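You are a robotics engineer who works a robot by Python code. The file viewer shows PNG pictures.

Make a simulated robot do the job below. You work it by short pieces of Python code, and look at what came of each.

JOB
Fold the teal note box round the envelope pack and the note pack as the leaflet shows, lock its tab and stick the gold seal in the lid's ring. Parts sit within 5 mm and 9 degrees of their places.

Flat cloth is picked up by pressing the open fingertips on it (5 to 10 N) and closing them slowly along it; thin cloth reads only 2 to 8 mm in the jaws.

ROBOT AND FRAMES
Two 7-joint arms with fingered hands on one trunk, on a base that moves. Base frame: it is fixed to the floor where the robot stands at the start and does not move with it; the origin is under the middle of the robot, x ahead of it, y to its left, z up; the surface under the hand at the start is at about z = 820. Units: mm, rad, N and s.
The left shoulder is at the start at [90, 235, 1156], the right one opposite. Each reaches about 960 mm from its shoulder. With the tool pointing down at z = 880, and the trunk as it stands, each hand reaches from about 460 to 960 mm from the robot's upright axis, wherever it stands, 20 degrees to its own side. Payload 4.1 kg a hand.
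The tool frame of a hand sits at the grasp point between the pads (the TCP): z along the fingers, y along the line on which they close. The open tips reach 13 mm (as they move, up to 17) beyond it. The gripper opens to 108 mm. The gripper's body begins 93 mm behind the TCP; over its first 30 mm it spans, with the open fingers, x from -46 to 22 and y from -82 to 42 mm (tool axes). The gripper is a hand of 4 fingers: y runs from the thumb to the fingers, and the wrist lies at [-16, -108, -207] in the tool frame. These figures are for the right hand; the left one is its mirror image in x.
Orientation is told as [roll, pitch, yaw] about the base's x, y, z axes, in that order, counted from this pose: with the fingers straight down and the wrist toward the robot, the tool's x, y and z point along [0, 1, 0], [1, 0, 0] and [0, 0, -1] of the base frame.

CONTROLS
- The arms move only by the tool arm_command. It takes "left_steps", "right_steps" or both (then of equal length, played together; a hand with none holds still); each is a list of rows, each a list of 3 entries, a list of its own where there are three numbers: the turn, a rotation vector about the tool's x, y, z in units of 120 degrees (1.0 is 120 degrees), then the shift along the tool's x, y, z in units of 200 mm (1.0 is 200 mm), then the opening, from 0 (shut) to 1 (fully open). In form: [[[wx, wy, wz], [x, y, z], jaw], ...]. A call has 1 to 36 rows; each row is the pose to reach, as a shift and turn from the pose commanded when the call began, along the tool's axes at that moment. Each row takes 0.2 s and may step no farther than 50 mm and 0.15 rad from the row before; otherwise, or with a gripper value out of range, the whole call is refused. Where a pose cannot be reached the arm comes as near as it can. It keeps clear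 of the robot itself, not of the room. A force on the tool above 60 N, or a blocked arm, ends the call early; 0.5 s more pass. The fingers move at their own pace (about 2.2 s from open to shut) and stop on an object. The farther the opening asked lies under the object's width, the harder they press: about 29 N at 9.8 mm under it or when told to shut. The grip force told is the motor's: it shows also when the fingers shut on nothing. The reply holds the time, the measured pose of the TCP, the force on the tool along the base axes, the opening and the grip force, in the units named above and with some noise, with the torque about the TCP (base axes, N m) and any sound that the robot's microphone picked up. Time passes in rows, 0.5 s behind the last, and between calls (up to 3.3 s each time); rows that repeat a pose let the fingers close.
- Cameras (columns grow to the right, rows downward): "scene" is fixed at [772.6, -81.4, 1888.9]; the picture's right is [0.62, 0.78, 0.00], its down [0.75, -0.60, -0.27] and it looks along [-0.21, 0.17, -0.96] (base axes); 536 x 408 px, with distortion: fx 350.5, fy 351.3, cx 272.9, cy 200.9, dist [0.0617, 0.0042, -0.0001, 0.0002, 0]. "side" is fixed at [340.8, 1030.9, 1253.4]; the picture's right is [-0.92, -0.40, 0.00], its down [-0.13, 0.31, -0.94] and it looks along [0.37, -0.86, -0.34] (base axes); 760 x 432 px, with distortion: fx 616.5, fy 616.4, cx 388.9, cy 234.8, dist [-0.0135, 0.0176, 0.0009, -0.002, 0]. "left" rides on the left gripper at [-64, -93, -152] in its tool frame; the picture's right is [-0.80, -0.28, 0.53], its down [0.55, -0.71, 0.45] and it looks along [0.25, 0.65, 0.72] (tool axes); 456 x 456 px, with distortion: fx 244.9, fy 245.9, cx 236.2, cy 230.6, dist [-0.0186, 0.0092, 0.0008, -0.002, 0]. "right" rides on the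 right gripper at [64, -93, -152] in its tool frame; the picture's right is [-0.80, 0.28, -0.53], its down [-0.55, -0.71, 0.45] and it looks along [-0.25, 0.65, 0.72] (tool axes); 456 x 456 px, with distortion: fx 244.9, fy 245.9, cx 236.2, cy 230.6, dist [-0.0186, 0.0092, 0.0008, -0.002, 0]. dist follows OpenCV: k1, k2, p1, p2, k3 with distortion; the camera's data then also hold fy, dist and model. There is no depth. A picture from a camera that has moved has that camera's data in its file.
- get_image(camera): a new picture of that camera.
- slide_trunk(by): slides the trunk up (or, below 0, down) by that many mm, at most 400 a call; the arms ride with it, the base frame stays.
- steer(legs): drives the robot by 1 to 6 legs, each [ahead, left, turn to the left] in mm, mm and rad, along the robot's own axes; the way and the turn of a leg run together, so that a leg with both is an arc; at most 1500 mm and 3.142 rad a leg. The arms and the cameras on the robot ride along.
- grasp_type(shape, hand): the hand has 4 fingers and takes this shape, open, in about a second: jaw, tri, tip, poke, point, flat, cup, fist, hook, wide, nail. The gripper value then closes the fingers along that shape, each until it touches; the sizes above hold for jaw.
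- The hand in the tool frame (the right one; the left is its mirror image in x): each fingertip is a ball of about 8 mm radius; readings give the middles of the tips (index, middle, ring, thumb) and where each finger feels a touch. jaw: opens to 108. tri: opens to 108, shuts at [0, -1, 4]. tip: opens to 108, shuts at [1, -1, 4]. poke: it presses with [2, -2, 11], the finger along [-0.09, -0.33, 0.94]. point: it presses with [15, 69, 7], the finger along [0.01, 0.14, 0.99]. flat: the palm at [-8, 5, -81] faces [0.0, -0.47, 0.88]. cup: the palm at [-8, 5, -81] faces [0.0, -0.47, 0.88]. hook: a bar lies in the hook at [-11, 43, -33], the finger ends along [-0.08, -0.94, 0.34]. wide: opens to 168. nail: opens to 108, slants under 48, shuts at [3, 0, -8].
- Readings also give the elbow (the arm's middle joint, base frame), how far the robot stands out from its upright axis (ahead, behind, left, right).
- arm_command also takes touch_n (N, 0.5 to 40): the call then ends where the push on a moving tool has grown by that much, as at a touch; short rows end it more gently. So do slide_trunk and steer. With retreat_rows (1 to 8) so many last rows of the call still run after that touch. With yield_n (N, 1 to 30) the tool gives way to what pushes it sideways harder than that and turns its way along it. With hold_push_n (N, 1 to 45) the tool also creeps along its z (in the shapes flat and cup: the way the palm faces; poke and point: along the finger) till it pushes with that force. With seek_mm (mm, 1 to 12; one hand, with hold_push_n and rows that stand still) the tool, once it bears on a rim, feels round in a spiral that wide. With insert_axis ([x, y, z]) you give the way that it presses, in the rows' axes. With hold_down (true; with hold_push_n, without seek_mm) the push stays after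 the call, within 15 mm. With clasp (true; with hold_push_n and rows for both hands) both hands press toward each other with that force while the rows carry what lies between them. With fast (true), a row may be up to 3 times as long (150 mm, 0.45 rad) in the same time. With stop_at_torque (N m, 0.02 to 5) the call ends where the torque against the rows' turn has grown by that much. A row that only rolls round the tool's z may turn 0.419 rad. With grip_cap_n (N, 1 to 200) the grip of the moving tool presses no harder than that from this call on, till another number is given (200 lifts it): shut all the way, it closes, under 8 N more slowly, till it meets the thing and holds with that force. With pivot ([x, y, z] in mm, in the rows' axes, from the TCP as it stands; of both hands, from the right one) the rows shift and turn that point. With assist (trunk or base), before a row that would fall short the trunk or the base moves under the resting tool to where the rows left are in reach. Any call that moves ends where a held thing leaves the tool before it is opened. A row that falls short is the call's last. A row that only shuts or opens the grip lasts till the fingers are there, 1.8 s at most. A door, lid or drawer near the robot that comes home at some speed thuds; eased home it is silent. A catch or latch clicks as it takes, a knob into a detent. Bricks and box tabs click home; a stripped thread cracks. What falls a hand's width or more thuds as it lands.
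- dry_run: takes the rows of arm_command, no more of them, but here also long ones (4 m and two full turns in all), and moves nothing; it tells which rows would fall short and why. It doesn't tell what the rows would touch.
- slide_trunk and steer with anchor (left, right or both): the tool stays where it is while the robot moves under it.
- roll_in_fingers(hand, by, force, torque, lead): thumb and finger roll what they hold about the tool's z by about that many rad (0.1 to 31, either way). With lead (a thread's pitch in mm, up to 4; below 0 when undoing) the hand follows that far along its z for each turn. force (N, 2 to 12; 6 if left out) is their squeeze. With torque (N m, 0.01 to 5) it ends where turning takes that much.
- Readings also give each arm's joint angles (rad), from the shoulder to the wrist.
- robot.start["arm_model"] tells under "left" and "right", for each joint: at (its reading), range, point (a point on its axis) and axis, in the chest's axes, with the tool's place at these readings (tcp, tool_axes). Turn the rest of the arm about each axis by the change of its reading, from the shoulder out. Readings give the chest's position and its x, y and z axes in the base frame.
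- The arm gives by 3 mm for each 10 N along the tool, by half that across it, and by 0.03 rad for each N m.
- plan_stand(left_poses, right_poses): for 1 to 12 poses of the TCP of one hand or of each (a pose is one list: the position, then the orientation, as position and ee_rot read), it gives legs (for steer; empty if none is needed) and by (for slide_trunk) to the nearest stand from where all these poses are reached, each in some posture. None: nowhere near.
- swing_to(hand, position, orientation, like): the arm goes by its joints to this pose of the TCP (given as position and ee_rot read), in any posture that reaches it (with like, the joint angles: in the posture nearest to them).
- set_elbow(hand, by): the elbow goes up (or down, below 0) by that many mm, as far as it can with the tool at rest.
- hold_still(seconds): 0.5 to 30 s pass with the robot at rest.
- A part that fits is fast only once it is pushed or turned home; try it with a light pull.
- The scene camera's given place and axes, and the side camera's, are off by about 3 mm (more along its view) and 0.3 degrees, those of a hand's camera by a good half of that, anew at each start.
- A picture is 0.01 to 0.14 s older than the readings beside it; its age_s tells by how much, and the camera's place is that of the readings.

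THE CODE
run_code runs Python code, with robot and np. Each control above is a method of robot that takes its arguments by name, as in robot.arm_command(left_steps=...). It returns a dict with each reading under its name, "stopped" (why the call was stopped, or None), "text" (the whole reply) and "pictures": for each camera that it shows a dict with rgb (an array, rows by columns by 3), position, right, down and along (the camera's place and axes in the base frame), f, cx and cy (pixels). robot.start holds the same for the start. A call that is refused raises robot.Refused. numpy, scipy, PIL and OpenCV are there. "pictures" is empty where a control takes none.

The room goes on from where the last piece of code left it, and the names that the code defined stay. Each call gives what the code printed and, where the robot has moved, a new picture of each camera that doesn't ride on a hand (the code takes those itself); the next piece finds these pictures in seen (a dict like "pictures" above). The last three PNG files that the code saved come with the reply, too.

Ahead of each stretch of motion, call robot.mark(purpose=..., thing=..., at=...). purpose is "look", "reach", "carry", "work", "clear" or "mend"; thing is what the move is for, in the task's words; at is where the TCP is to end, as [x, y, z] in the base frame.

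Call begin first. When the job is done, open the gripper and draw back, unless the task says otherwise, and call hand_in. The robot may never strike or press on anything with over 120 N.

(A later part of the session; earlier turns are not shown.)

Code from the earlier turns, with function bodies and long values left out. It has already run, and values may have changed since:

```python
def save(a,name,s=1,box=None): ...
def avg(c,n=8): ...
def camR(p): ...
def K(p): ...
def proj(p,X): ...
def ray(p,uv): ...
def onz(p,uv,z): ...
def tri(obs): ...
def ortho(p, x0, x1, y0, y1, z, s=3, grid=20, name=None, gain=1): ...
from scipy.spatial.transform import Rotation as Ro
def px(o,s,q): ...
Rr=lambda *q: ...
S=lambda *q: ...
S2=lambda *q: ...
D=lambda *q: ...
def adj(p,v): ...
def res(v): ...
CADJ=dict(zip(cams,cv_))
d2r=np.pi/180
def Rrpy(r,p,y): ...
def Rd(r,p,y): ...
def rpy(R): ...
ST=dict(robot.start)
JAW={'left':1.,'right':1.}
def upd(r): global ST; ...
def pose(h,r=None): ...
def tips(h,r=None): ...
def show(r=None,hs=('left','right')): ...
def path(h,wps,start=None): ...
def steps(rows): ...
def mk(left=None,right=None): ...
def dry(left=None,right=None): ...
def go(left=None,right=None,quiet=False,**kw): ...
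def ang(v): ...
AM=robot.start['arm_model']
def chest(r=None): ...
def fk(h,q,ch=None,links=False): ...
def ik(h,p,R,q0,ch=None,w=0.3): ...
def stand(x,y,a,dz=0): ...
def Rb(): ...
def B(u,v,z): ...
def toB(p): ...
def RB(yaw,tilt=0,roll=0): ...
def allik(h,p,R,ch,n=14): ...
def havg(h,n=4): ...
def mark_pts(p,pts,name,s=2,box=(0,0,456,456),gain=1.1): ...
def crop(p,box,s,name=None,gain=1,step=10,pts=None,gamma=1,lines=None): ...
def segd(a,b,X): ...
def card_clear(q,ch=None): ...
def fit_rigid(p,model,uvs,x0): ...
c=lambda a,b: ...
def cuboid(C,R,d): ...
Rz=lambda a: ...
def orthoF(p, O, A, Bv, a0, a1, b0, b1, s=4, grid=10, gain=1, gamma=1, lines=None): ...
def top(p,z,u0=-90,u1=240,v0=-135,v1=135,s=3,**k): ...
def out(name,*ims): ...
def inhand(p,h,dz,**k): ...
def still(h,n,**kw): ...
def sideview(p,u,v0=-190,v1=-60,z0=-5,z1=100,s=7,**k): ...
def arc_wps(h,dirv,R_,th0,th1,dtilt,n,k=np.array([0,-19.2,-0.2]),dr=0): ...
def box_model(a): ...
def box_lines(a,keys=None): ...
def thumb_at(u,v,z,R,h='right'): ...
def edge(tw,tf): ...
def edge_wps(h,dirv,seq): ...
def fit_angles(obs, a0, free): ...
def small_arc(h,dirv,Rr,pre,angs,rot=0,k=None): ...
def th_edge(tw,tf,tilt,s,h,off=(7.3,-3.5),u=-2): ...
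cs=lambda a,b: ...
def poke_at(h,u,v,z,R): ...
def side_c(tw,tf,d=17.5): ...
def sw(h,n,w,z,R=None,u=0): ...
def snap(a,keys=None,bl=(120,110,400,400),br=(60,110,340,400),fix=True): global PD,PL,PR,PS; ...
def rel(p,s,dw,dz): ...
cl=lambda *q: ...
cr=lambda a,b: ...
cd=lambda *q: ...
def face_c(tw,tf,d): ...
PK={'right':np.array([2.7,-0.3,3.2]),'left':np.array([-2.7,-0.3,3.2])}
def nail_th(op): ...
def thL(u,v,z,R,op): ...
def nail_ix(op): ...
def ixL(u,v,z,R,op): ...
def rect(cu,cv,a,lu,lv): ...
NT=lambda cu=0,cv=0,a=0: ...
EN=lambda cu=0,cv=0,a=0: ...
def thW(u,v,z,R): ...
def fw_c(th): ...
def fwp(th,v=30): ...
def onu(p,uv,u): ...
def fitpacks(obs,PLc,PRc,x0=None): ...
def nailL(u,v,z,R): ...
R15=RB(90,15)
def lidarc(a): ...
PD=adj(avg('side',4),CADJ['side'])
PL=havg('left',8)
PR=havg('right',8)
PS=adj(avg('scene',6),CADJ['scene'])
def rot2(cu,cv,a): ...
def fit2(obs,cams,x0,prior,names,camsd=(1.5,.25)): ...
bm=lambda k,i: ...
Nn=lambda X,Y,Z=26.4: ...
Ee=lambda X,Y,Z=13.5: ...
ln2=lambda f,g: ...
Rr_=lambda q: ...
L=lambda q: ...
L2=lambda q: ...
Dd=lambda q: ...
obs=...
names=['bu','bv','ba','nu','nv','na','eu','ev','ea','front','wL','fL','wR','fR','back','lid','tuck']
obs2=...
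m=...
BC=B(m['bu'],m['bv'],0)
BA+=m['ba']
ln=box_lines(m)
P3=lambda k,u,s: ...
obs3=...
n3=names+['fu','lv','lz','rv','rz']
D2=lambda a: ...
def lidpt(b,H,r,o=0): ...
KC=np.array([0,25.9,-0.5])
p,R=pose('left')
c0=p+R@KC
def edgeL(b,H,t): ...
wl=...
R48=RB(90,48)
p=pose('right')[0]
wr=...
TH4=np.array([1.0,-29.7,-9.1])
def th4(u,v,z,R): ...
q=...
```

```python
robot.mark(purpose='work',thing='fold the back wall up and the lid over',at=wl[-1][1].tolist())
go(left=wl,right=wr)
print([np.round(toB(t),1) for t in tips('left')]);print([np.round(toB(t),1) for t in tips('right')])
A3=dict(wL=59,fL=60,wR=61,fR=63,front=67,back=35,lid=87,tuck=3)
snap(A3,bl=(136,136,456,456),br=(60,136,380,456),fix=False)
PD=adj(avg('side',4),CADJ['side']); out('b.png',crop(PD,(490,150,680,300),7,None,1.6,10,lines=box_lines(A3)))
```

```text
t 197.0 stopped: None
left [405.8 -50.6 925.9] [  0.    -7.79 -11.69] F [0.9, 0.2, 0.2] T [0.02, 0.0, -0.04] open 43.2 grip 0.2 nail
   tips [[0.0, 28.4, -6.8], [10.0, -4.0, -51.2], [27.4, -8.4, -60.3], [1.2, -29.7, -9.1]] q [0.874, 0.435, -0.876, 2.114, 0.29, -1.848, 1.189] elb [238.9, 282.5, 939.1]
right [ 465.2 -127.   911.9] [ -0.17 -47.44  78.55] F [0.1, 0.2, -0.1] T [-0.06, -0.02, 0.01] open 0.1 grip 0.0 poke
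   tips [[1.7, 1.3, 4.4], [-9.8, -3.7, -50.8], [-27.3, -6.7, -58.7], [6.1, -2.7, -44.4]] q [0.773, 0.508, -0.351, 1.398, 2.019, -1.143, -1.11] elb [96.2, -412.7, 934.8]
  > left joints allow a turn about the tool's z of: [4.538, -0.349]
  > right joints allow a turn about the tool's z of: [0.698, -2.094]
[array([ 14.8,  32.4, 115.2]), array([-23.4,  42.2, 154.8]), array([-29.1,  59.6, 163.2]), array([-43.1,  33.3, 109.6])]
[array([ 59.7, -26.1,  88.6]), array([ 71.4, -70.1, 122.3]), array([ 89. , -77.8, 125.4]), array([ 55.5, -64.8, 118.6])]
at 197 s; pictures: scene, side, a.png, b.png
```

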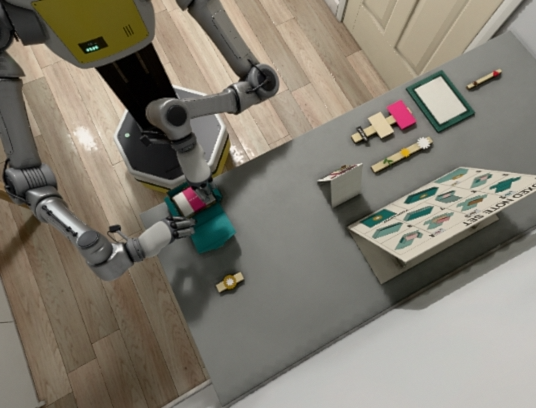

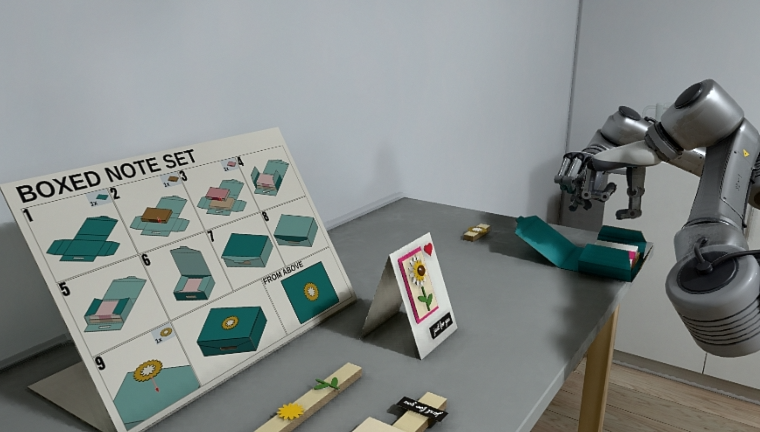

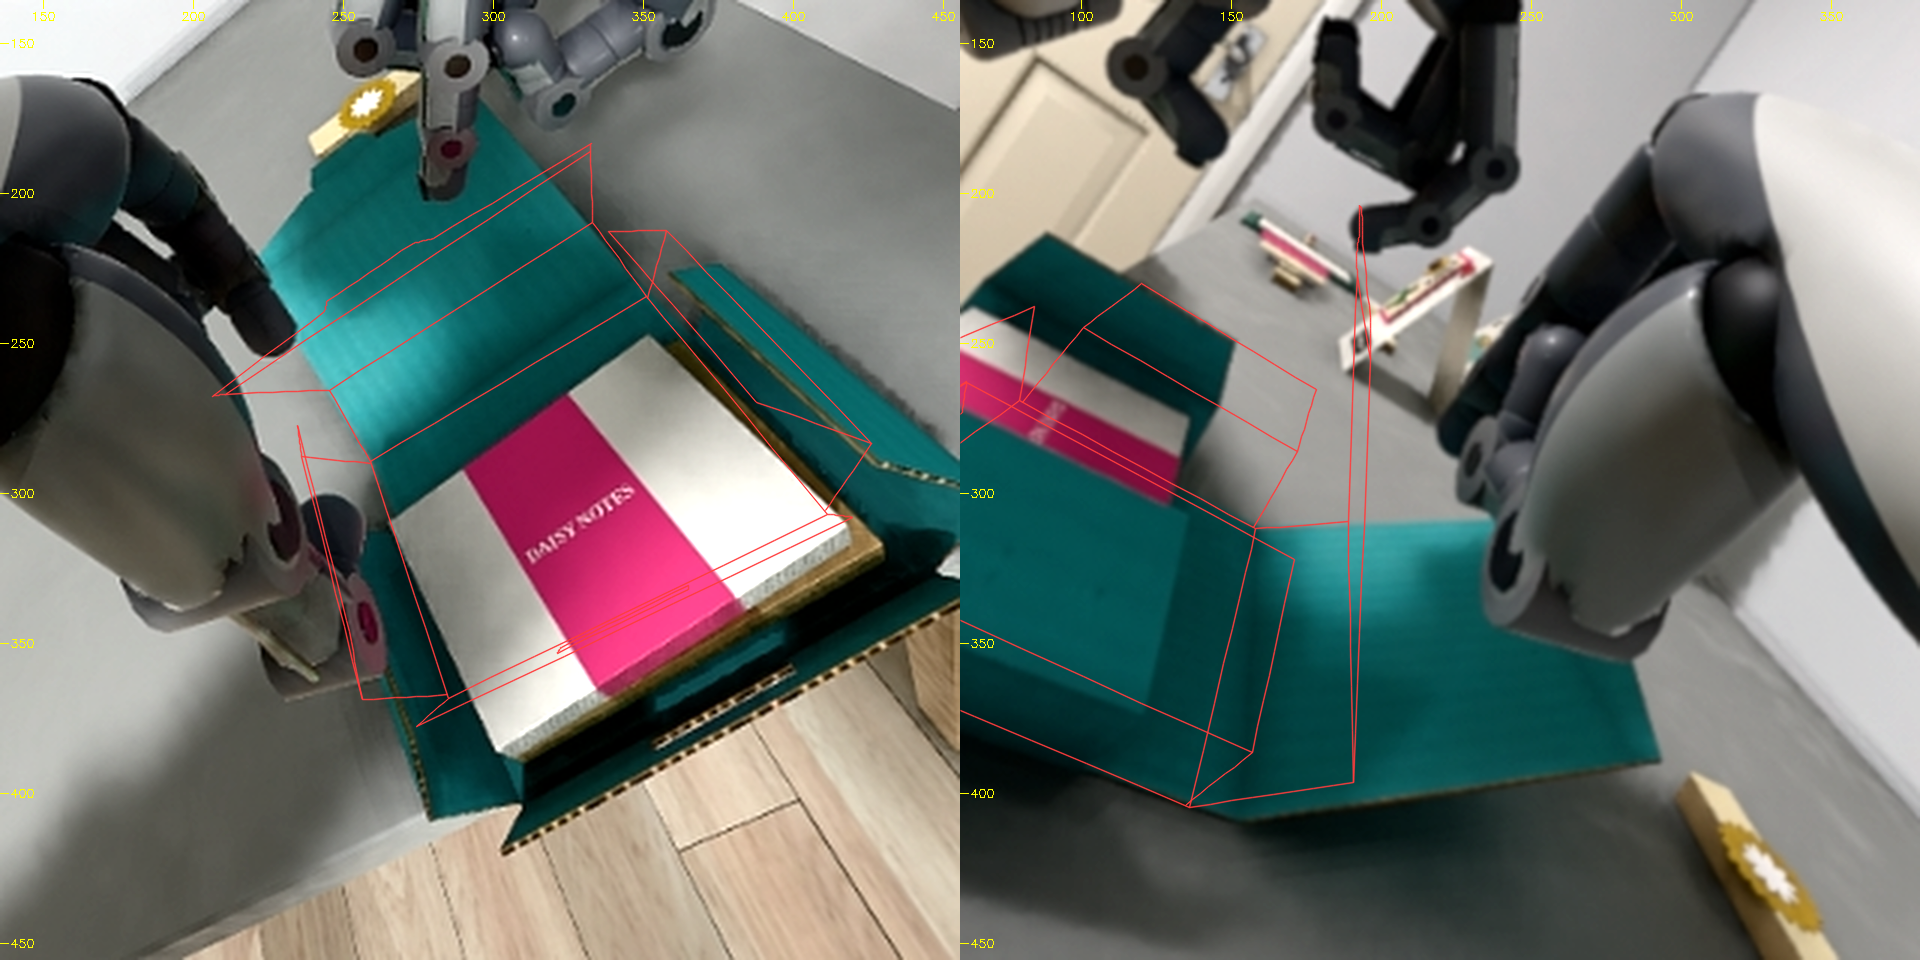

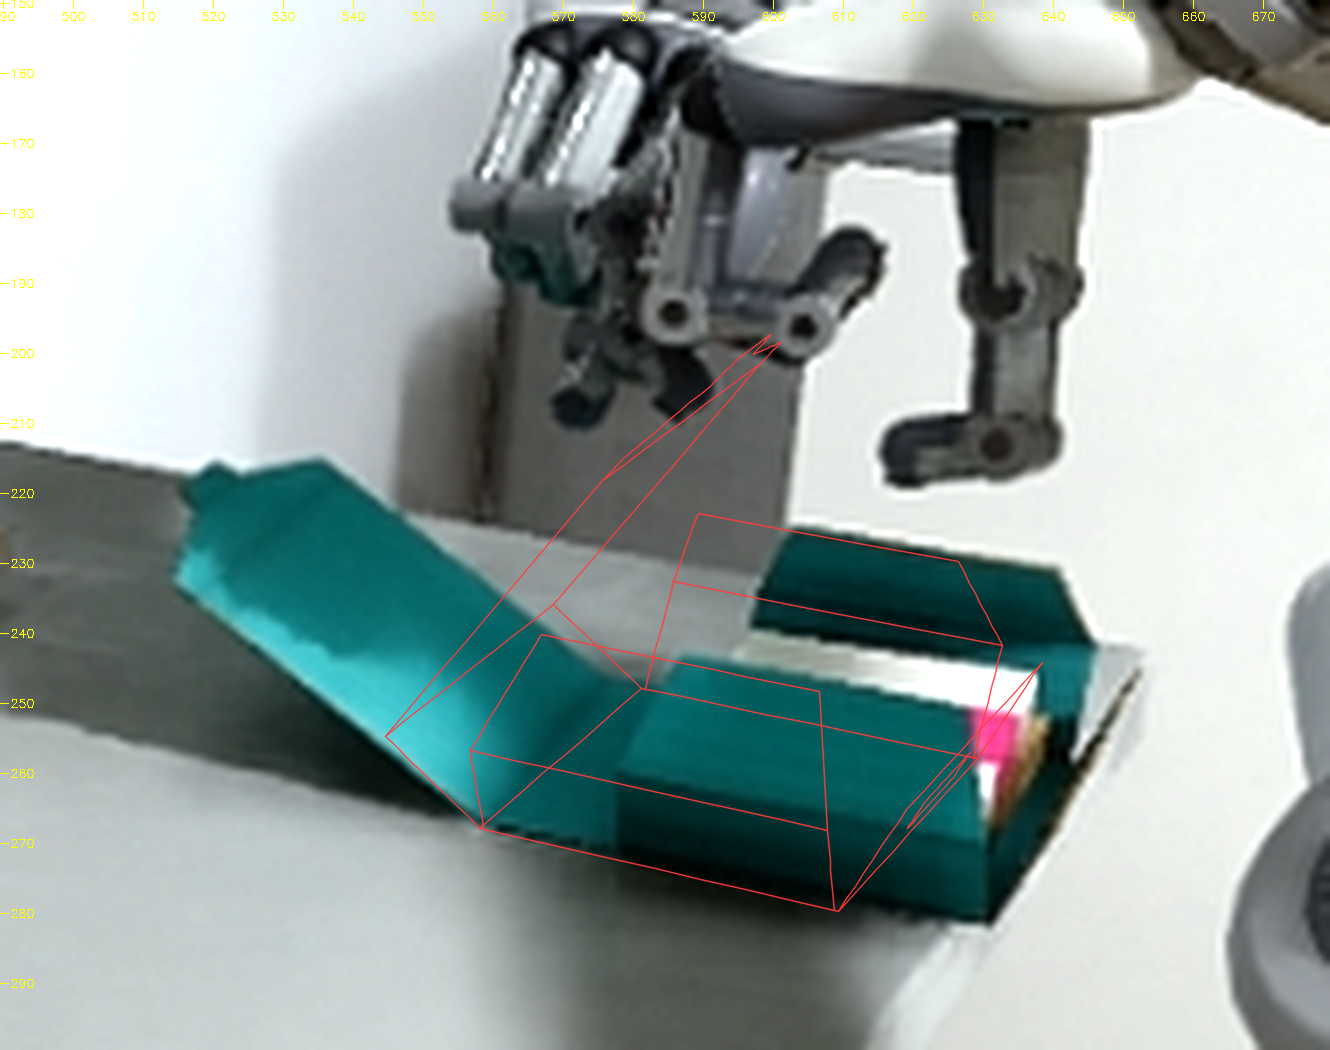

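```python
PL=havg('left',8);PR=havg('right',8);PS=adj(avg('scene',6),CADJ['scene'])
out('a.png',crop(PL,(216,156,456,430),5,None,1.8,0,gamma=.8))
out('b.png',crop(PR,(0,190,310,430),5,None,1.8,0,gamma=.8))
print([l for l in ST['text'].split('\n') if l.startswith(('stands','chest','trunk','robot'))])
```

```text
['trunk travel left (down, up): [-652.0, 288.0]', 'robot x, y, heading: [-207.4, 21.8, -0.168]', 'stands out: [744.0, 289.0, 404.0, 459.0]', 'chest position: [-200.9, 19.7, 1144.2]', 'chest axes: [[0.9858, -0.1677, -0.0045], [0.1677, 0.9858, 0.0005], [0.0044, -0.0012, 1.0]]']
at 197 s; pictures: a.png, b.png
```

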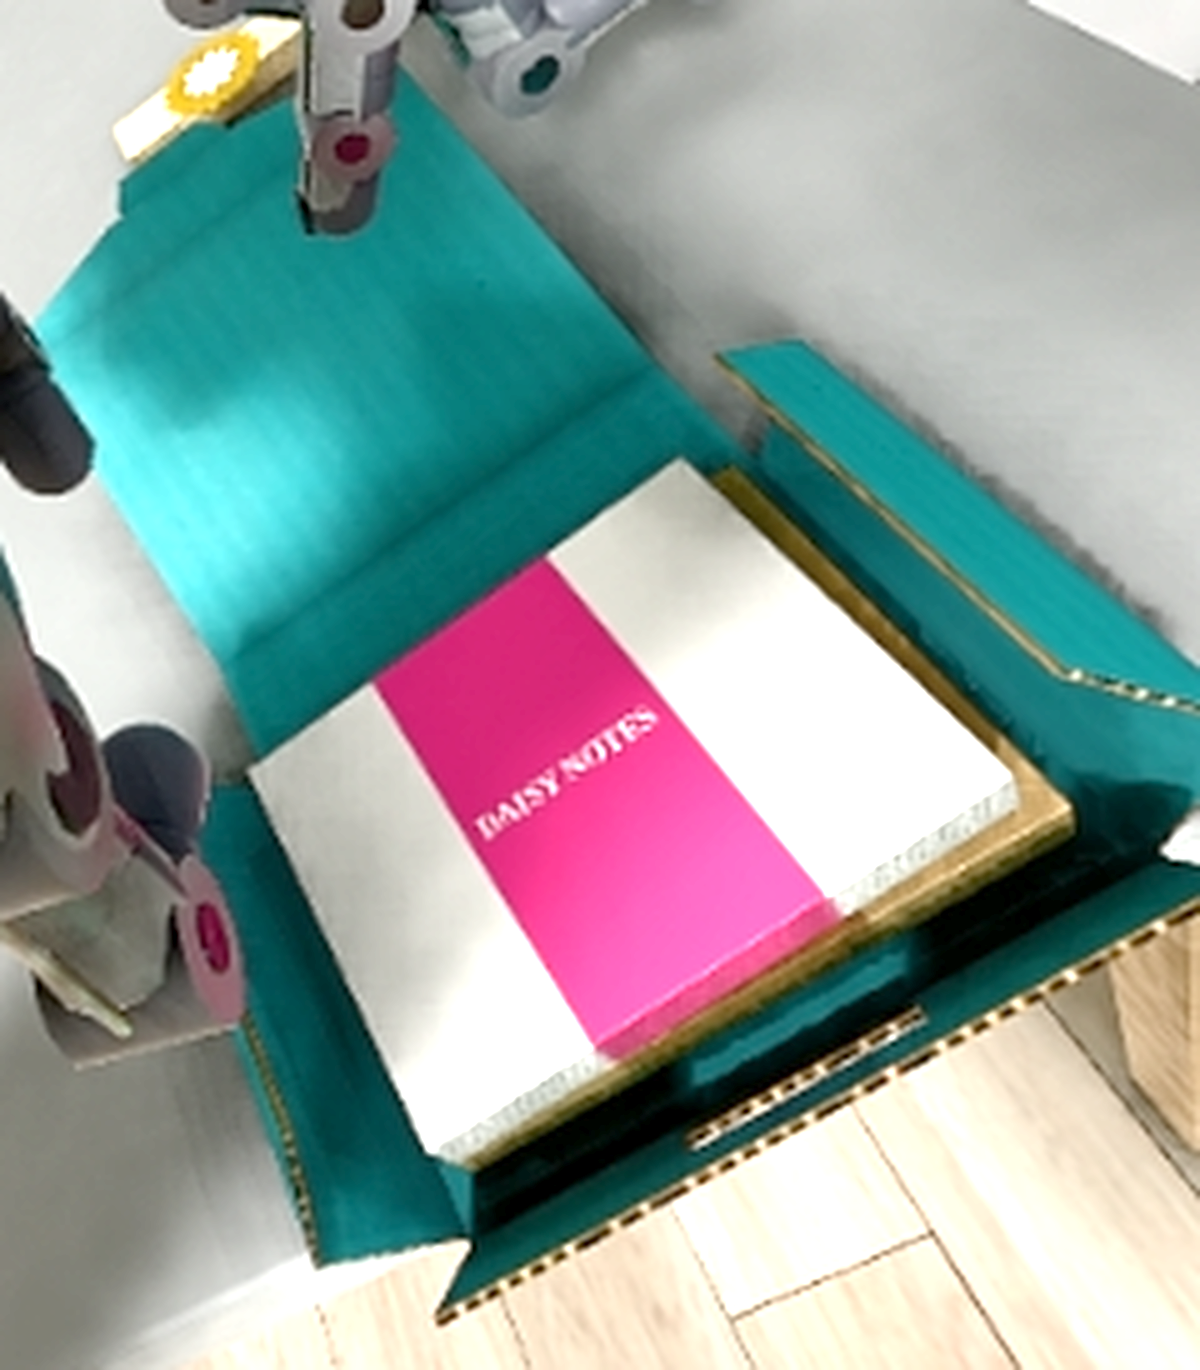

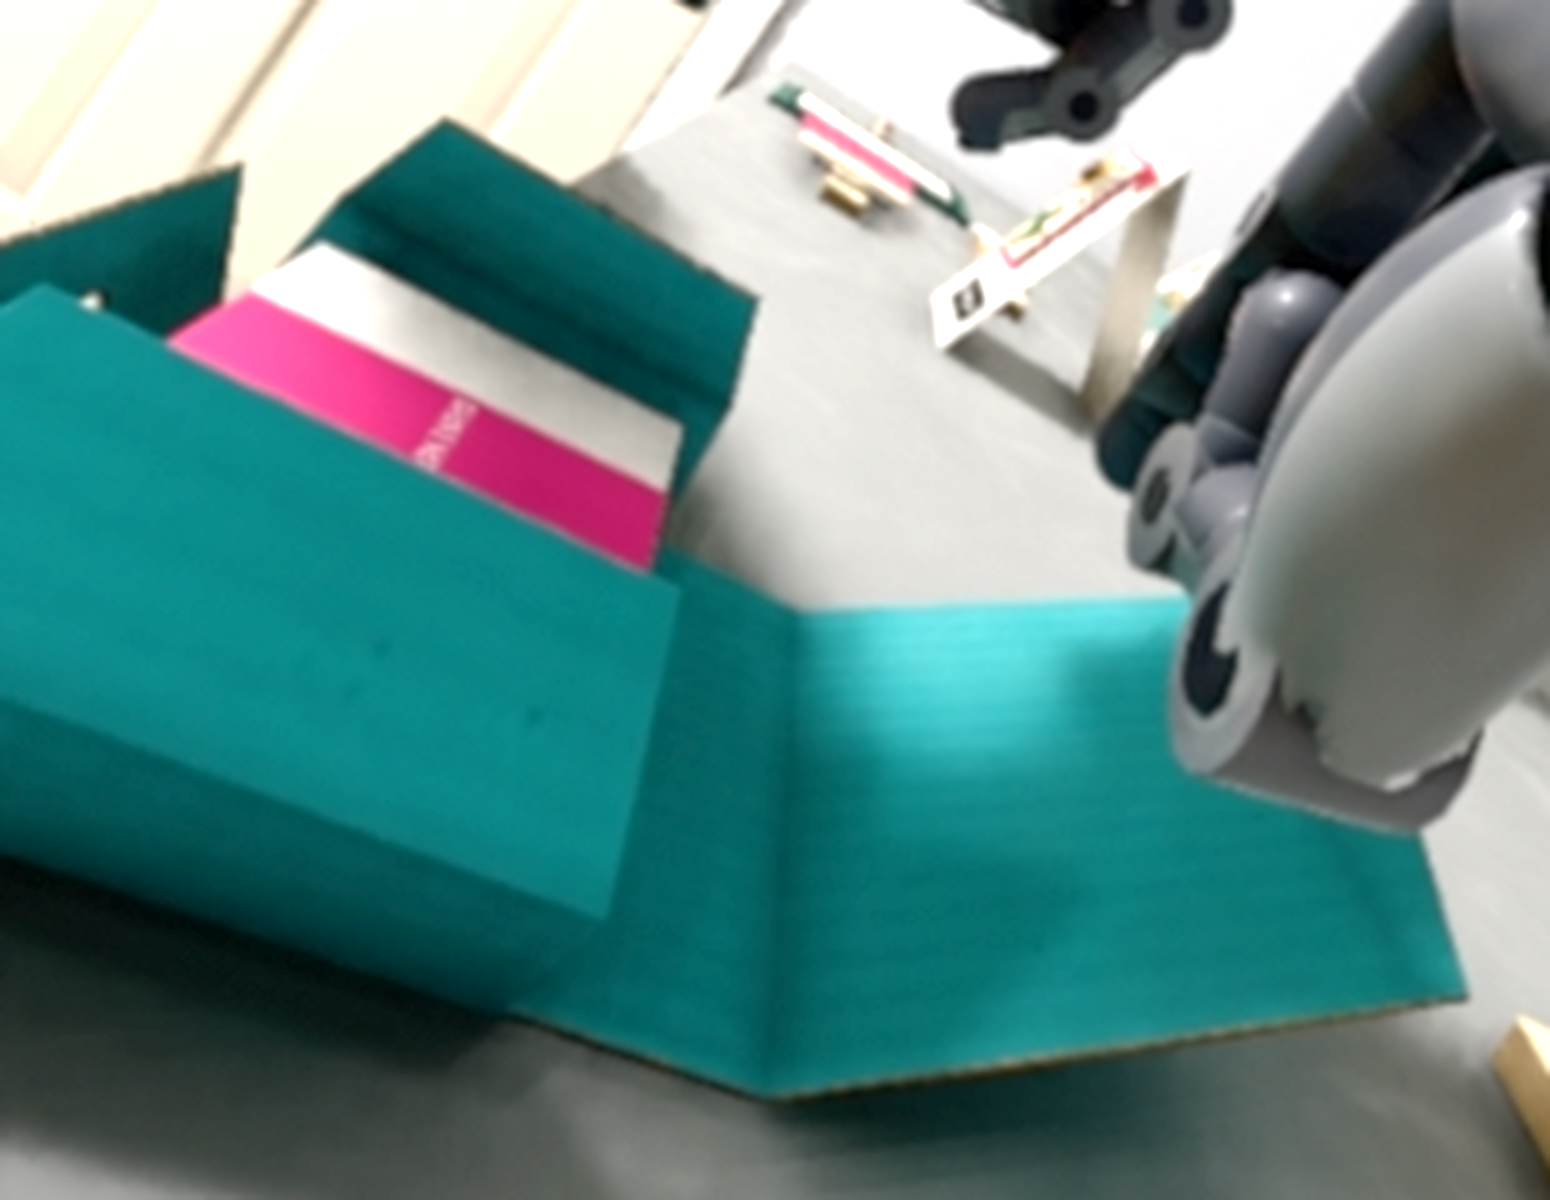

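```python
L=lambda q:px((216,156),5,q); Rr_=lambda q:px((0,190),5,q); Dd=lambda q:px((490,150),7,q)
obs=[('L',L((440,1320)),bm('front',1)),('L',L((1200,910)),ln2(bm('front',1),bm('front',2))),('L',L((318,1266)),bm('wL',2)),('L',L((803,340)),bm('wR',1)),('L',L((716,356)),P3('r',1,-1)),('L',L((1066,675)),P3('r',-1,-1)),('L',L((222,662)),bm('back',1)),('L',L((660,365)),bm('back',2)),('L',L((36,318)),bm('tuck',1)),('L',L((122,180)),bm('tuck',3)),('L',L((205,124)),bm('tuck',4)),
('L',L((248,770)),Nn(37.25,52.3)),('L',L((682,458)),Nn(37.25,-52.3)),('L',L((1016,781)),Nn(-37.25,-52.3)),('L',L((424,1150)),Nn(-37.25,52.3)),('L',L((372,682)),Nn(37.25,20.9)),('L',L((548,555)),Nn(37.25,-20.9)),('L',L((826,895)),Nn(-37.25,-20.9)),('L',L((592,1040)),Nn(-37.25,20.9)),('L',L((732,465)),Ee(38.5,-55.5)),('L',L((1072,805)),Ee(-38.5,-55.5)),('L',L((255,1040)),ln2(P3('l',1,1),P3('l',-1,1))),('L',L((298,1160)),P3('l',-1,1)),
('R',Rr_((243,163)),bm('front',1)),('R',Rr_((445,117)),P3('l',-1,1)),('R',Rr_((759,298)),P3('l',1,1)),('R',Rr_((345,195)),bm('wL',2)),('R',Rr_((732,405)),bm('wL',1)),('R',Rr_((45,285)),P3('r',-1,-1)),('R',Rr_((680,590)),P3('r',1,-1)),('R',Rr_((607,920)),bm('wR',1)),('R',Rr_((800,612)),bm('back',1)),('R',Rr_((765,1100)),bm('back',2)),('R',Rr_((1468,997)),bm('tuck',6)),
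('R',Rr_((322,241)),Nn(-37.25,52.3)),('R',Rr_((684,427)),Nn(37.25,52.3)),('R',Rr_((250,292)),Nn(-37.25,20.9)),('R',Rr_((667,493)),Nn(37.25,20.9)),
('D',Dd((990,925)),bm('front',0)),('D',Dd((1140,670)),bm('front',2)),('D',Dd((618,788)),bm('wL',1)),('D',Dd((680,655)),P3('l',1,1)),('D',Dd((1058,568)),P3('r',-1,-1)),('D',Dd((793,527)),P3('r',1,-1)),('D',Dd((174,578)),bm('tuck',1)),('D',Dd((325,458)),bm('tuck',6))]
m3=fit2(obs,{'L':PL,'R':PR,'D':PD},np.array([-33,0,4,0,2.7,2,1.5,0,0,68,60,60,60,62,0,36,0.,35,60,55,60,55]),np.array([19,9,9,9,9,9,5,3,3,3,4,9,4,9,5,10,5.,3,9,9,9,9]),n3)
BC=B(m3['bu'],m3['bv'],0); BA+=m3['ba']; print(BC,BA,'orig',toB([437.7,-92.5,821.3]))
def RW(pitch,yaw=0):   # left hand, thumb on the left, fingers pointing forward by pitch
    Rz=Ro.from_euler('z',(BA+yaw)*d2r).as_matrix(); z=np.array([np.sin(pitch*d2r),0,-np.cos(pitch*d2r)]); y=np.array([0,-1,0.]); return Rz@np.c_[np.cross(y,z),y,z]
print(np.round(Rb().T@RW(0),2),np.round(Rb().T@RB(-90,0),2))
for pitch in (60,75,85):
    q=np.array(ST['left_joint angles']); R0_=pose('left')[1]; p0=pose('left')[0]
    for f in np.linspace(.2,1,5):
        R_=R0_@Ro.from_rotvec(Ro.from_matrix(R0_.T@RW(pitch)).as_rotvec()*f).as_matrix(); q,e=ik('left',p0*(1-f)+B(-55,0,25)*f,R_,q)
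    print(pitch,np.round(q,2),round(e,1),np.round([toB(j) for j in fk('left',q,None,True)[2][3::3]]).tolist())
    for u in (-15,45):
        q,e=ik('left',B(u,0,20),RW(pitch),q); print('  ',u,np.round(q,2),round(e,1),np.round([toB(j) for j in fk('left',q,None,True)[2][3::3]]).tolist())
print(np.round(AM['left']['range'],2).tolist())
```

```text
cams [ 0.6  0.8  0.2 -0.   0.1  0.2 -1.4 -1.9  0.8 -0.1  0.2 -0.   0.   0.1 -0.   0.   0.   0. ]
{'bu': (-28.5, 1.2), 'bv': (-7.0, 1.6), 'ba': (4.6, 0.2), 'nu': (0.8, 0.3), 'nv': (3.9, 0.4), 'na': (2.1, 0.2), 'eu': (1.0, 0.7), 'ev': (0.4, 0.5), 'ea': (0.4, 0.6), 'front': (67.7, 0.6), 'wL': (57.9, 1.8), 'fL': (60.0, 9.0), 'wR': (59.9, 0.8), 'fR': (62.0, 9.0), 'back': (-0.7, 0.9), 'lid': (31.2, 1.1), 'tuck': (-4.5, 5.2), 'fu': (34.9, 0.2), 'lv': (63.9, 0.7), 'lz': (55.8, 0.6), 'rv': (59.1, 0.5), 'rz': (53.8, 0.4)}
[[-0.3, 0.0], [0.1, 0.0], [0.4, 0.4], [0.1, 0.3], [0.2, -0.1], [-0.6, -0.3], [0.5, 0.7], [0.3, -0.3], [-3.0, 4.6], [1.0, -0.1], [-0.4, -1.0], [0.2, -0.6], [-0.2, -0.2], [-0.4, -0.2], [0.8, 0.3], [0.2, -0.7], [-0.5, -0.0], [0.2, 0.8], [0.2, 1.4], [0.3, 0.4], [-0.1, -0.2], [0.1, 0.0], [-2.2, -6.4], [0.0, -1.1], [-0.5, -0.0], [0.5, 0.6], [-1.3, 0.4], [0.3, 1.1], [-0.1, -0.1], [0.4, 0.2], [-0.1, -0.0], [-0.6, -0.2], [-1.2, -0.4], [0.5, -0.0], [0.0, 0.3], [0.2, 0.2], [0.2, -0.7], [0.4, -0.0], [0.2, 0.2], [0.9, -0.7], [-0.9, -1.8], [-0.0, 0.2], [0.6, 0.4], [-0.1, 0.1], [-0.3, 0.5], [-0.5, -0.1]]
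[381.99 -85.73 821.3 ] -7.352886169904409 orig [56.12  0.41  0.  ]
[[ 1.  0.  0.]
 [-0. -1.  0.]
 [ 0.  0. -1.]] [[ 1.  0.  0.]
 [ 0. -1.  0.]
 [ 0.  0. -1.]]
60 [ 0.98  0.74 -1.64  2.2  -0.34 -1.04  0.37] 0.0 [[-195.0, 441.0, 178.0], [-188.0, 75.0, 121.0]]
   -15 [ 1.    0.75 -1.6   2.1  -0.3  -0.92  0.39] 0.0 [[-190.0, 441.0, 187.0], [-148.0, 75.0, 116.0]]
   45 [ 1.04  0.74 -1.57  1.94 -0.25 -0.77  0.4 ] 0.0 [[-181.0, 434.0, 200.0], [-88.0, 75.0, 116.0]]
75 [ 1.01  0.7  -1.8   2.1  -0.68 -1.14  0.49] 0.0 [[-187.0, 425.0, 177.0], [-208.0, 75.0, 83.0]]
   -15 [ 1.04  0.71 -1.77  2.   -0.67 -1.04  0.55] 0.0 [[-182.0, 426.0, 188.0], [-168.0, 75.0, 78.0]]
   45 [ 1.08  0.71 -1.72  1.84 -0.66 -0.88  0.63] 0.0 [[-173.0, 422.0, 203.0], [-108.0, 75.0, 78.0]]
85 [ 1.05  0.65 -1.92  2.01 -0.86 -1.26  0.56] 0.0 [[-176.0, 407.0, 181.0], [-216.0, 75.0, 55.0]]
   -15 [ 1.09  0.66 -1.9   1.92 -0.86 -1.16  0.64] 0.0 [[-170.0, 407.0, 194.0], [-176.0, 75.0, 50.0]]
   45 [ 1.13  0.67 -1.86  1.77 -0.85 -1.02  0.76] 0.0 [[-162.0, 402.0, 211.0], [-116.0, 75.0, 50.0]]
[[-1.15, 2.97], [-0.4, 2.57], [-2.57, 2.57], [0.03, 2.51], [-2.86, 2.86], [-2.01, 2.01], [-3.0, 3.0]]
at 197 s; pictures: none, as the robot has not moved
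```

```python
RG=RW(40); G0=B(-22,0,20)
def slerp(Ra,Rb_,f): return Ra@Ro.from_rotvec(Ro.from_matrix(Ra.T@Rb_).as_rotvec()*f).as_matrix()
p0,R0_=pose('left'); print(np.round(toB(p0)),np.round([toB(t) for t in tips('right')]))
SO=G0-55*RG[:,2]
wl=[(8,B(-35,18,100),slerp(R0_,RG,.5),None),(9,SO,RG,None)]
R48=Rd(0,-48,-9.7+90)
wr=[(8,poke_at('right',165,-36,108,R48),R48,None),(9,poke_at('right',247,-42,84,R48),R48,None)]
dry(wl,wr)
q=np.array(ST['right_joint angles'])
for pt in [(165,-36,108),(247,-42,84),(240,-42,28),(130,-38,100),(60,-35,88),(30,-35,42)]:
    q,e=ik('right',poke_at('right',*pt,R48),R48,q); J=fk('right',q,None,True)[2]; print(pt,np.round(q,2),round(e,1),np.round([toB(j) for j in J[3::3]]).tolist())
```

```text
[ 19.  38. 105.] [[ 86. -26.  89.]
 [ 95. -71. 122.]
 [111. -80. 125.]
 [ 79. -64. 119.]]
{'left_steps': (17, array([9.07, 0.12])), 'right_steps': (17, array([12.61,  0.01]))}
right hand would fall short: row 10, 11, 12, 13, 14, 15, 16, 17 (row 10: the arm is stretched; short by 5.0 mm and 0.0 rad; no clear posture reaches the last pose from here; it does with the base 100.0 mm ahead and 0.0 to the left and the trunk moved by -150.0; with assist the robot looks for a place from which the rows are in reach)
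left fingertips at the last pose, as now bent (base frame): [[317.0, -106.0, 889.0], [300.0, -71.0, 929.0], [308.0, -68.0, 947.0], [324.0, -48.0, 891.0]]
right fingertips at the last pose, as now bent (base frame): [[622.0, -158.0, 906.0], [625.0, -204.0, 939.0], [642.0, -215.0, 942.0], [612.0, -195.0, 935.0]]
(165, -36, 108) [ 1.09  0.38 -0.26  0.74  2.03 -1.41 -1.37] 0.0 [[-167.0, -288.0, 197.0], [177.0, -210.0, 164.0]]
(247, -42, 84) [ 1.25  0.25  0.16  0.36  1.57 -1.41 -1.56] 45.5 [[-144.0, -237.0, 245.0], [200.0, -210.0, 154.0]]
(240, -42, 28) [ 1.18  0.23  0.15  0.36  1.57 -1.38 -1.63] 51.3 [[-151.0, -236.0, 219.0], [187.0, -209.0, 104.0]]
(130, -38, 100) [ 0.9   0.23  0.1   1.08  1.66 -1.54 -1.17] 0.0 [[-202.0, -263.0, 121.0], [142.0, -212.0, 156.0]]
(60, -35, 88) [ 0.68  0.21  0.08  1.47  1.65 -1.52 -1.  ] 0.0 [[-261.0, -271.0, 53.0], [72.0, -209.0, 144.0]]
(30, -35, 42) [ 0.57  0.19  0.06  1.53  1.64 -1.52 -1.05] 0.0 [[-295.0, -271.0, 24.0], [42.0, -209.0, 98.0]]
at 197 s; pictures: scene, side
```

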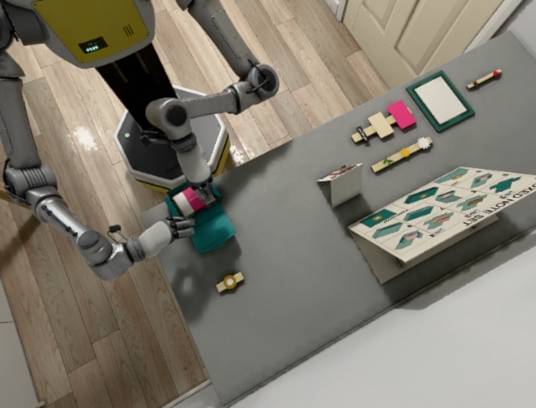

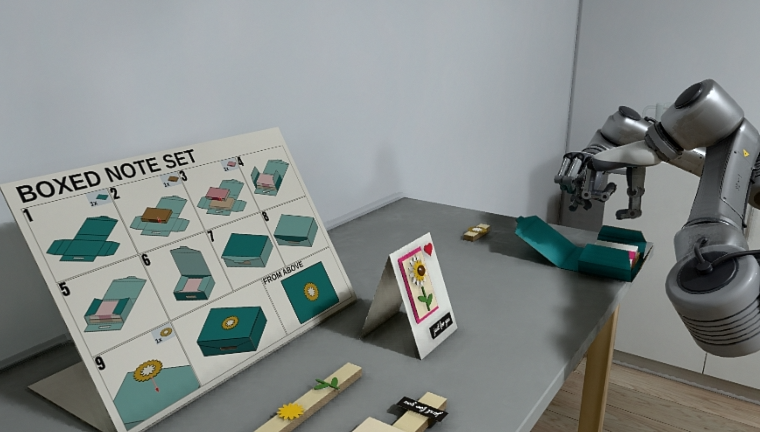

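```python
FD=np.array([-0.09,-0.33,0.94]); FD/=np.linalg.norm(FD)
def R48r(a,t=48): 
    R_=Rd(0,-t,-9.7+90); return Ro.from_rotvec((R_@FD)*a*d2r).as_matrix()@R_
Ra=R48r(18); print(np.round(Rb().T@(Ra@[-16,-108,-207])),np.round(Rb().T@(Ra@FD),2))
wr=[(7,poke_at('right',160,-35,104,R48r(10)),R48r(10),None),(4,poke_at('right',187,-36,76,Ra),Ra,None),(6,poke_at('right',187,-36,32,Ra),Ra,None)]
dry(wl,wr)
q=np.array(ST['right_joint angles'])
for w_ in wr:
    q,e=ik('right',w_[1],w_[2],q); J=fk('right',q,None,True)[2]; print(np.round(q,2),round(e,1),np.round([toB(j) for j in J[3::3]]).tolist())
# thumb knuckles of the poke hand (tool frame), from the earlier measurement
Rm=Rd(0,-21,-11.6+90); Rbm=Ro.from_euler('z',-11.6*d2r).as_matrix()
KN={k:PK['right']+Rm.T@(Rbm@np.array(v)) for k,v in dict(thIP=(-4,-36,25.5),thMCP=(-4,-68,40),thtip=(-4,-23,44),DIP=(0,-2,18),PIP=(0,-3,45),midPIP=(14,16,48)).items()}
print({k:np.round(toB(wr[-1][1]+Ra@v)).tolist() for k,v in KN.items()})
```

```text
[ -47. -223.   53.] [ 0.11  0.47 -0.87]
{'left_steps': (17, array([9.07, 0.12])), 'right_steps': (17, array([13.31,  0.05]))}
every row is in reach
left fingertips at the last pose, as now bent (base frame): [[317.0, -106.0, 889.0], [300.0, -71.0, 929.0], [308.0, -68.0, 947.0], [324.0, -48.0, 891.0]]
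right fingertips at the last pose, as now bent (base frame): [[564.0, -144.0, 853.0], [559.0, -191.0, 884.0], [572.0, -207.0, 884.0], [548.0, -179.0, 882.0]]
[ 0.94  0.44 -0.31  1.06  2.02 -1.16 -1.14] 0.0 [[-199.0, -324.0, 152.0], [150.0, -210.0, 156.0]]
[ 0.94  0.41 -0.31  0.97  1.98 -1.06 -1.12] 0.0 [[-197.0, -312.0, 147.0], [159.0, -210.0, 127.0]]
[ 0.94  0.36 -0.29  0.83  1.99 -1.11 -1.26] 0.0 [[-195.0, -294.0, 142.0], [159.0, -210.0, 83.0]]
{'thIP': [171.0, -77.0, 39.0], 'thMCP': [159.0, -110.0, 37.0], 'thtip': [175.0, -75.0, 61.0], 'DIP': [186.0, -46.0, 47.0], 'PIP': [185.0, -60.0, 70.0], 'midPIP': [205.0, -50.0, 79.0]}
at 197 s; pictures: scene, side
```

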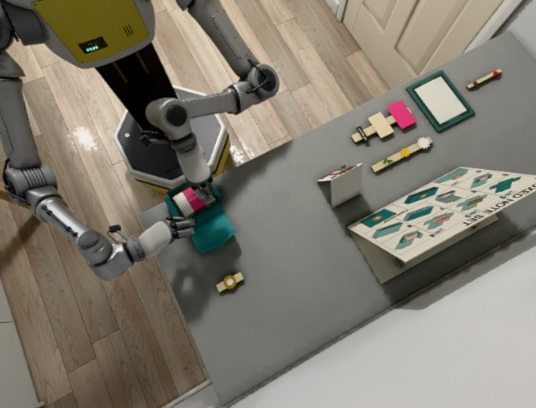

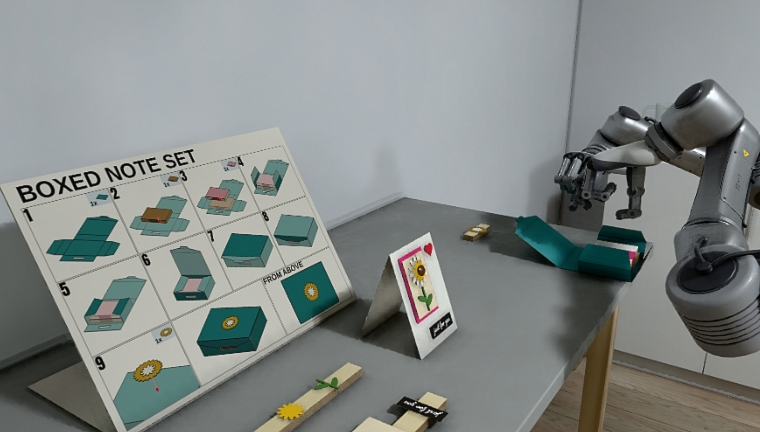

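```python
wr=[(7,poke_at('right',160,-36,104,R48r(10)),R48r(10),None),(4,poke_at('right',188,-37,76,Ra),Ra,None),(6,poke_at('right',188,-37,33,Ra),Ra,None)]
robot.mark(purpose='mend',thing='grip the note box by its side walls after it slid',at=G0.tolist())
go(left=wl,right=wr)
r=upd(robot.grasp_type(shape='wide',hand='left')); JAW['left']=1.0; show(r,['left'])
print([np.round(toB(t),1) for t in tips('left')]);print([np.round(toB(t),1) for t in tips('right')])
A3=dict(wL=58,fL=59,wR=60,fR=64,front=67,back=0,lid=31)
snap(A3,bl=(100,100,420,420),br=(0,100,320,420),fix=False)
PD=adj(avg('side',4),CADJ['side']);PS=adj(avg('scene',4),CADJ['scene']); out('b.png',crop(PD,(490,150,720,320),5,None,1.6,10,lines=box_lines(A3)),crop(PS,(130,130,260,290),5,None,1.3,10,lines=box_lines(A3)))
```

```text
t 201.4 stopped: None
left [324.6 -77.4 883.3] [ 39.82  -0.46 -97.46] F [0.0, 0.6, 0.2] T [-0.01, -0.03, -0.03] open 43.1 grip 0.0 nail
   tips [[0.0, 28.4, -6.8], [10.0, -4.0, -51.2], [27.4, -8.4, -60.3], [1.2, -29.7, -9.1]] q [0.974, 0.77, -1.323, 2.339, 0.311, -1.068, 0.154] elb [247.0, 385.4, 1018.1]
right [ 563.6 -150.1  856.1] [ 13.18 -48.01  54.55] F [0.2, -0.2, 0.1] T [0.02, -0.01, 0.0] open 0.1 grip 0.0 poke
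   tips [[1.7, 1.3, 4.4], [-9.8, -3.7, -50.8], [-27.3, -6.7, -58.7], [6.1, -2.7, -44.4]] q [0.915, 0.367, -0.283, 0.88, 1.988, -1.096, -1.237] elb [144.3, -358.6, 958.8]
  > left joints allow a turn about the tool's z of: [4.014, -2.094]
  > right joints allow a turn about the tool's z of: [0.524, -0.175]
t 202.3 stopped: None
left [324.5 -77.5 883.3] [ 39.82  -0.46 -97.46] F [-0.8, 0.4, -0.1] T [0.05, 0.0, 0.0] open 164.4 grip 0.0 wide
   tips [[-7.3, 88.1, -17.7], [10.0, 83.1, -14.7], [28.6, 88.3, -20.1], [10.5, -88.7, -15.7]] q [0.976, 0.77, -1.323, 2.339, 0.311, -1.068, 0.154] elb [247.0, 385.4, 1018.1]
[array([-75.2, -87.2,  71.6]), array([-60. , -82.1,  80.4]), array([-49.1, -87.2,  96.5]), array([-59.9,  89.7,  80.1])]
[array([187.8, -35.9,  33.2]), array([189.3, -83.6,  63.6]), array([203.7, -96.7,  63.9]), array([175.6, -73.3,  62.6])]
at 202 s; pictures: scene, side, a.png, b.png
```

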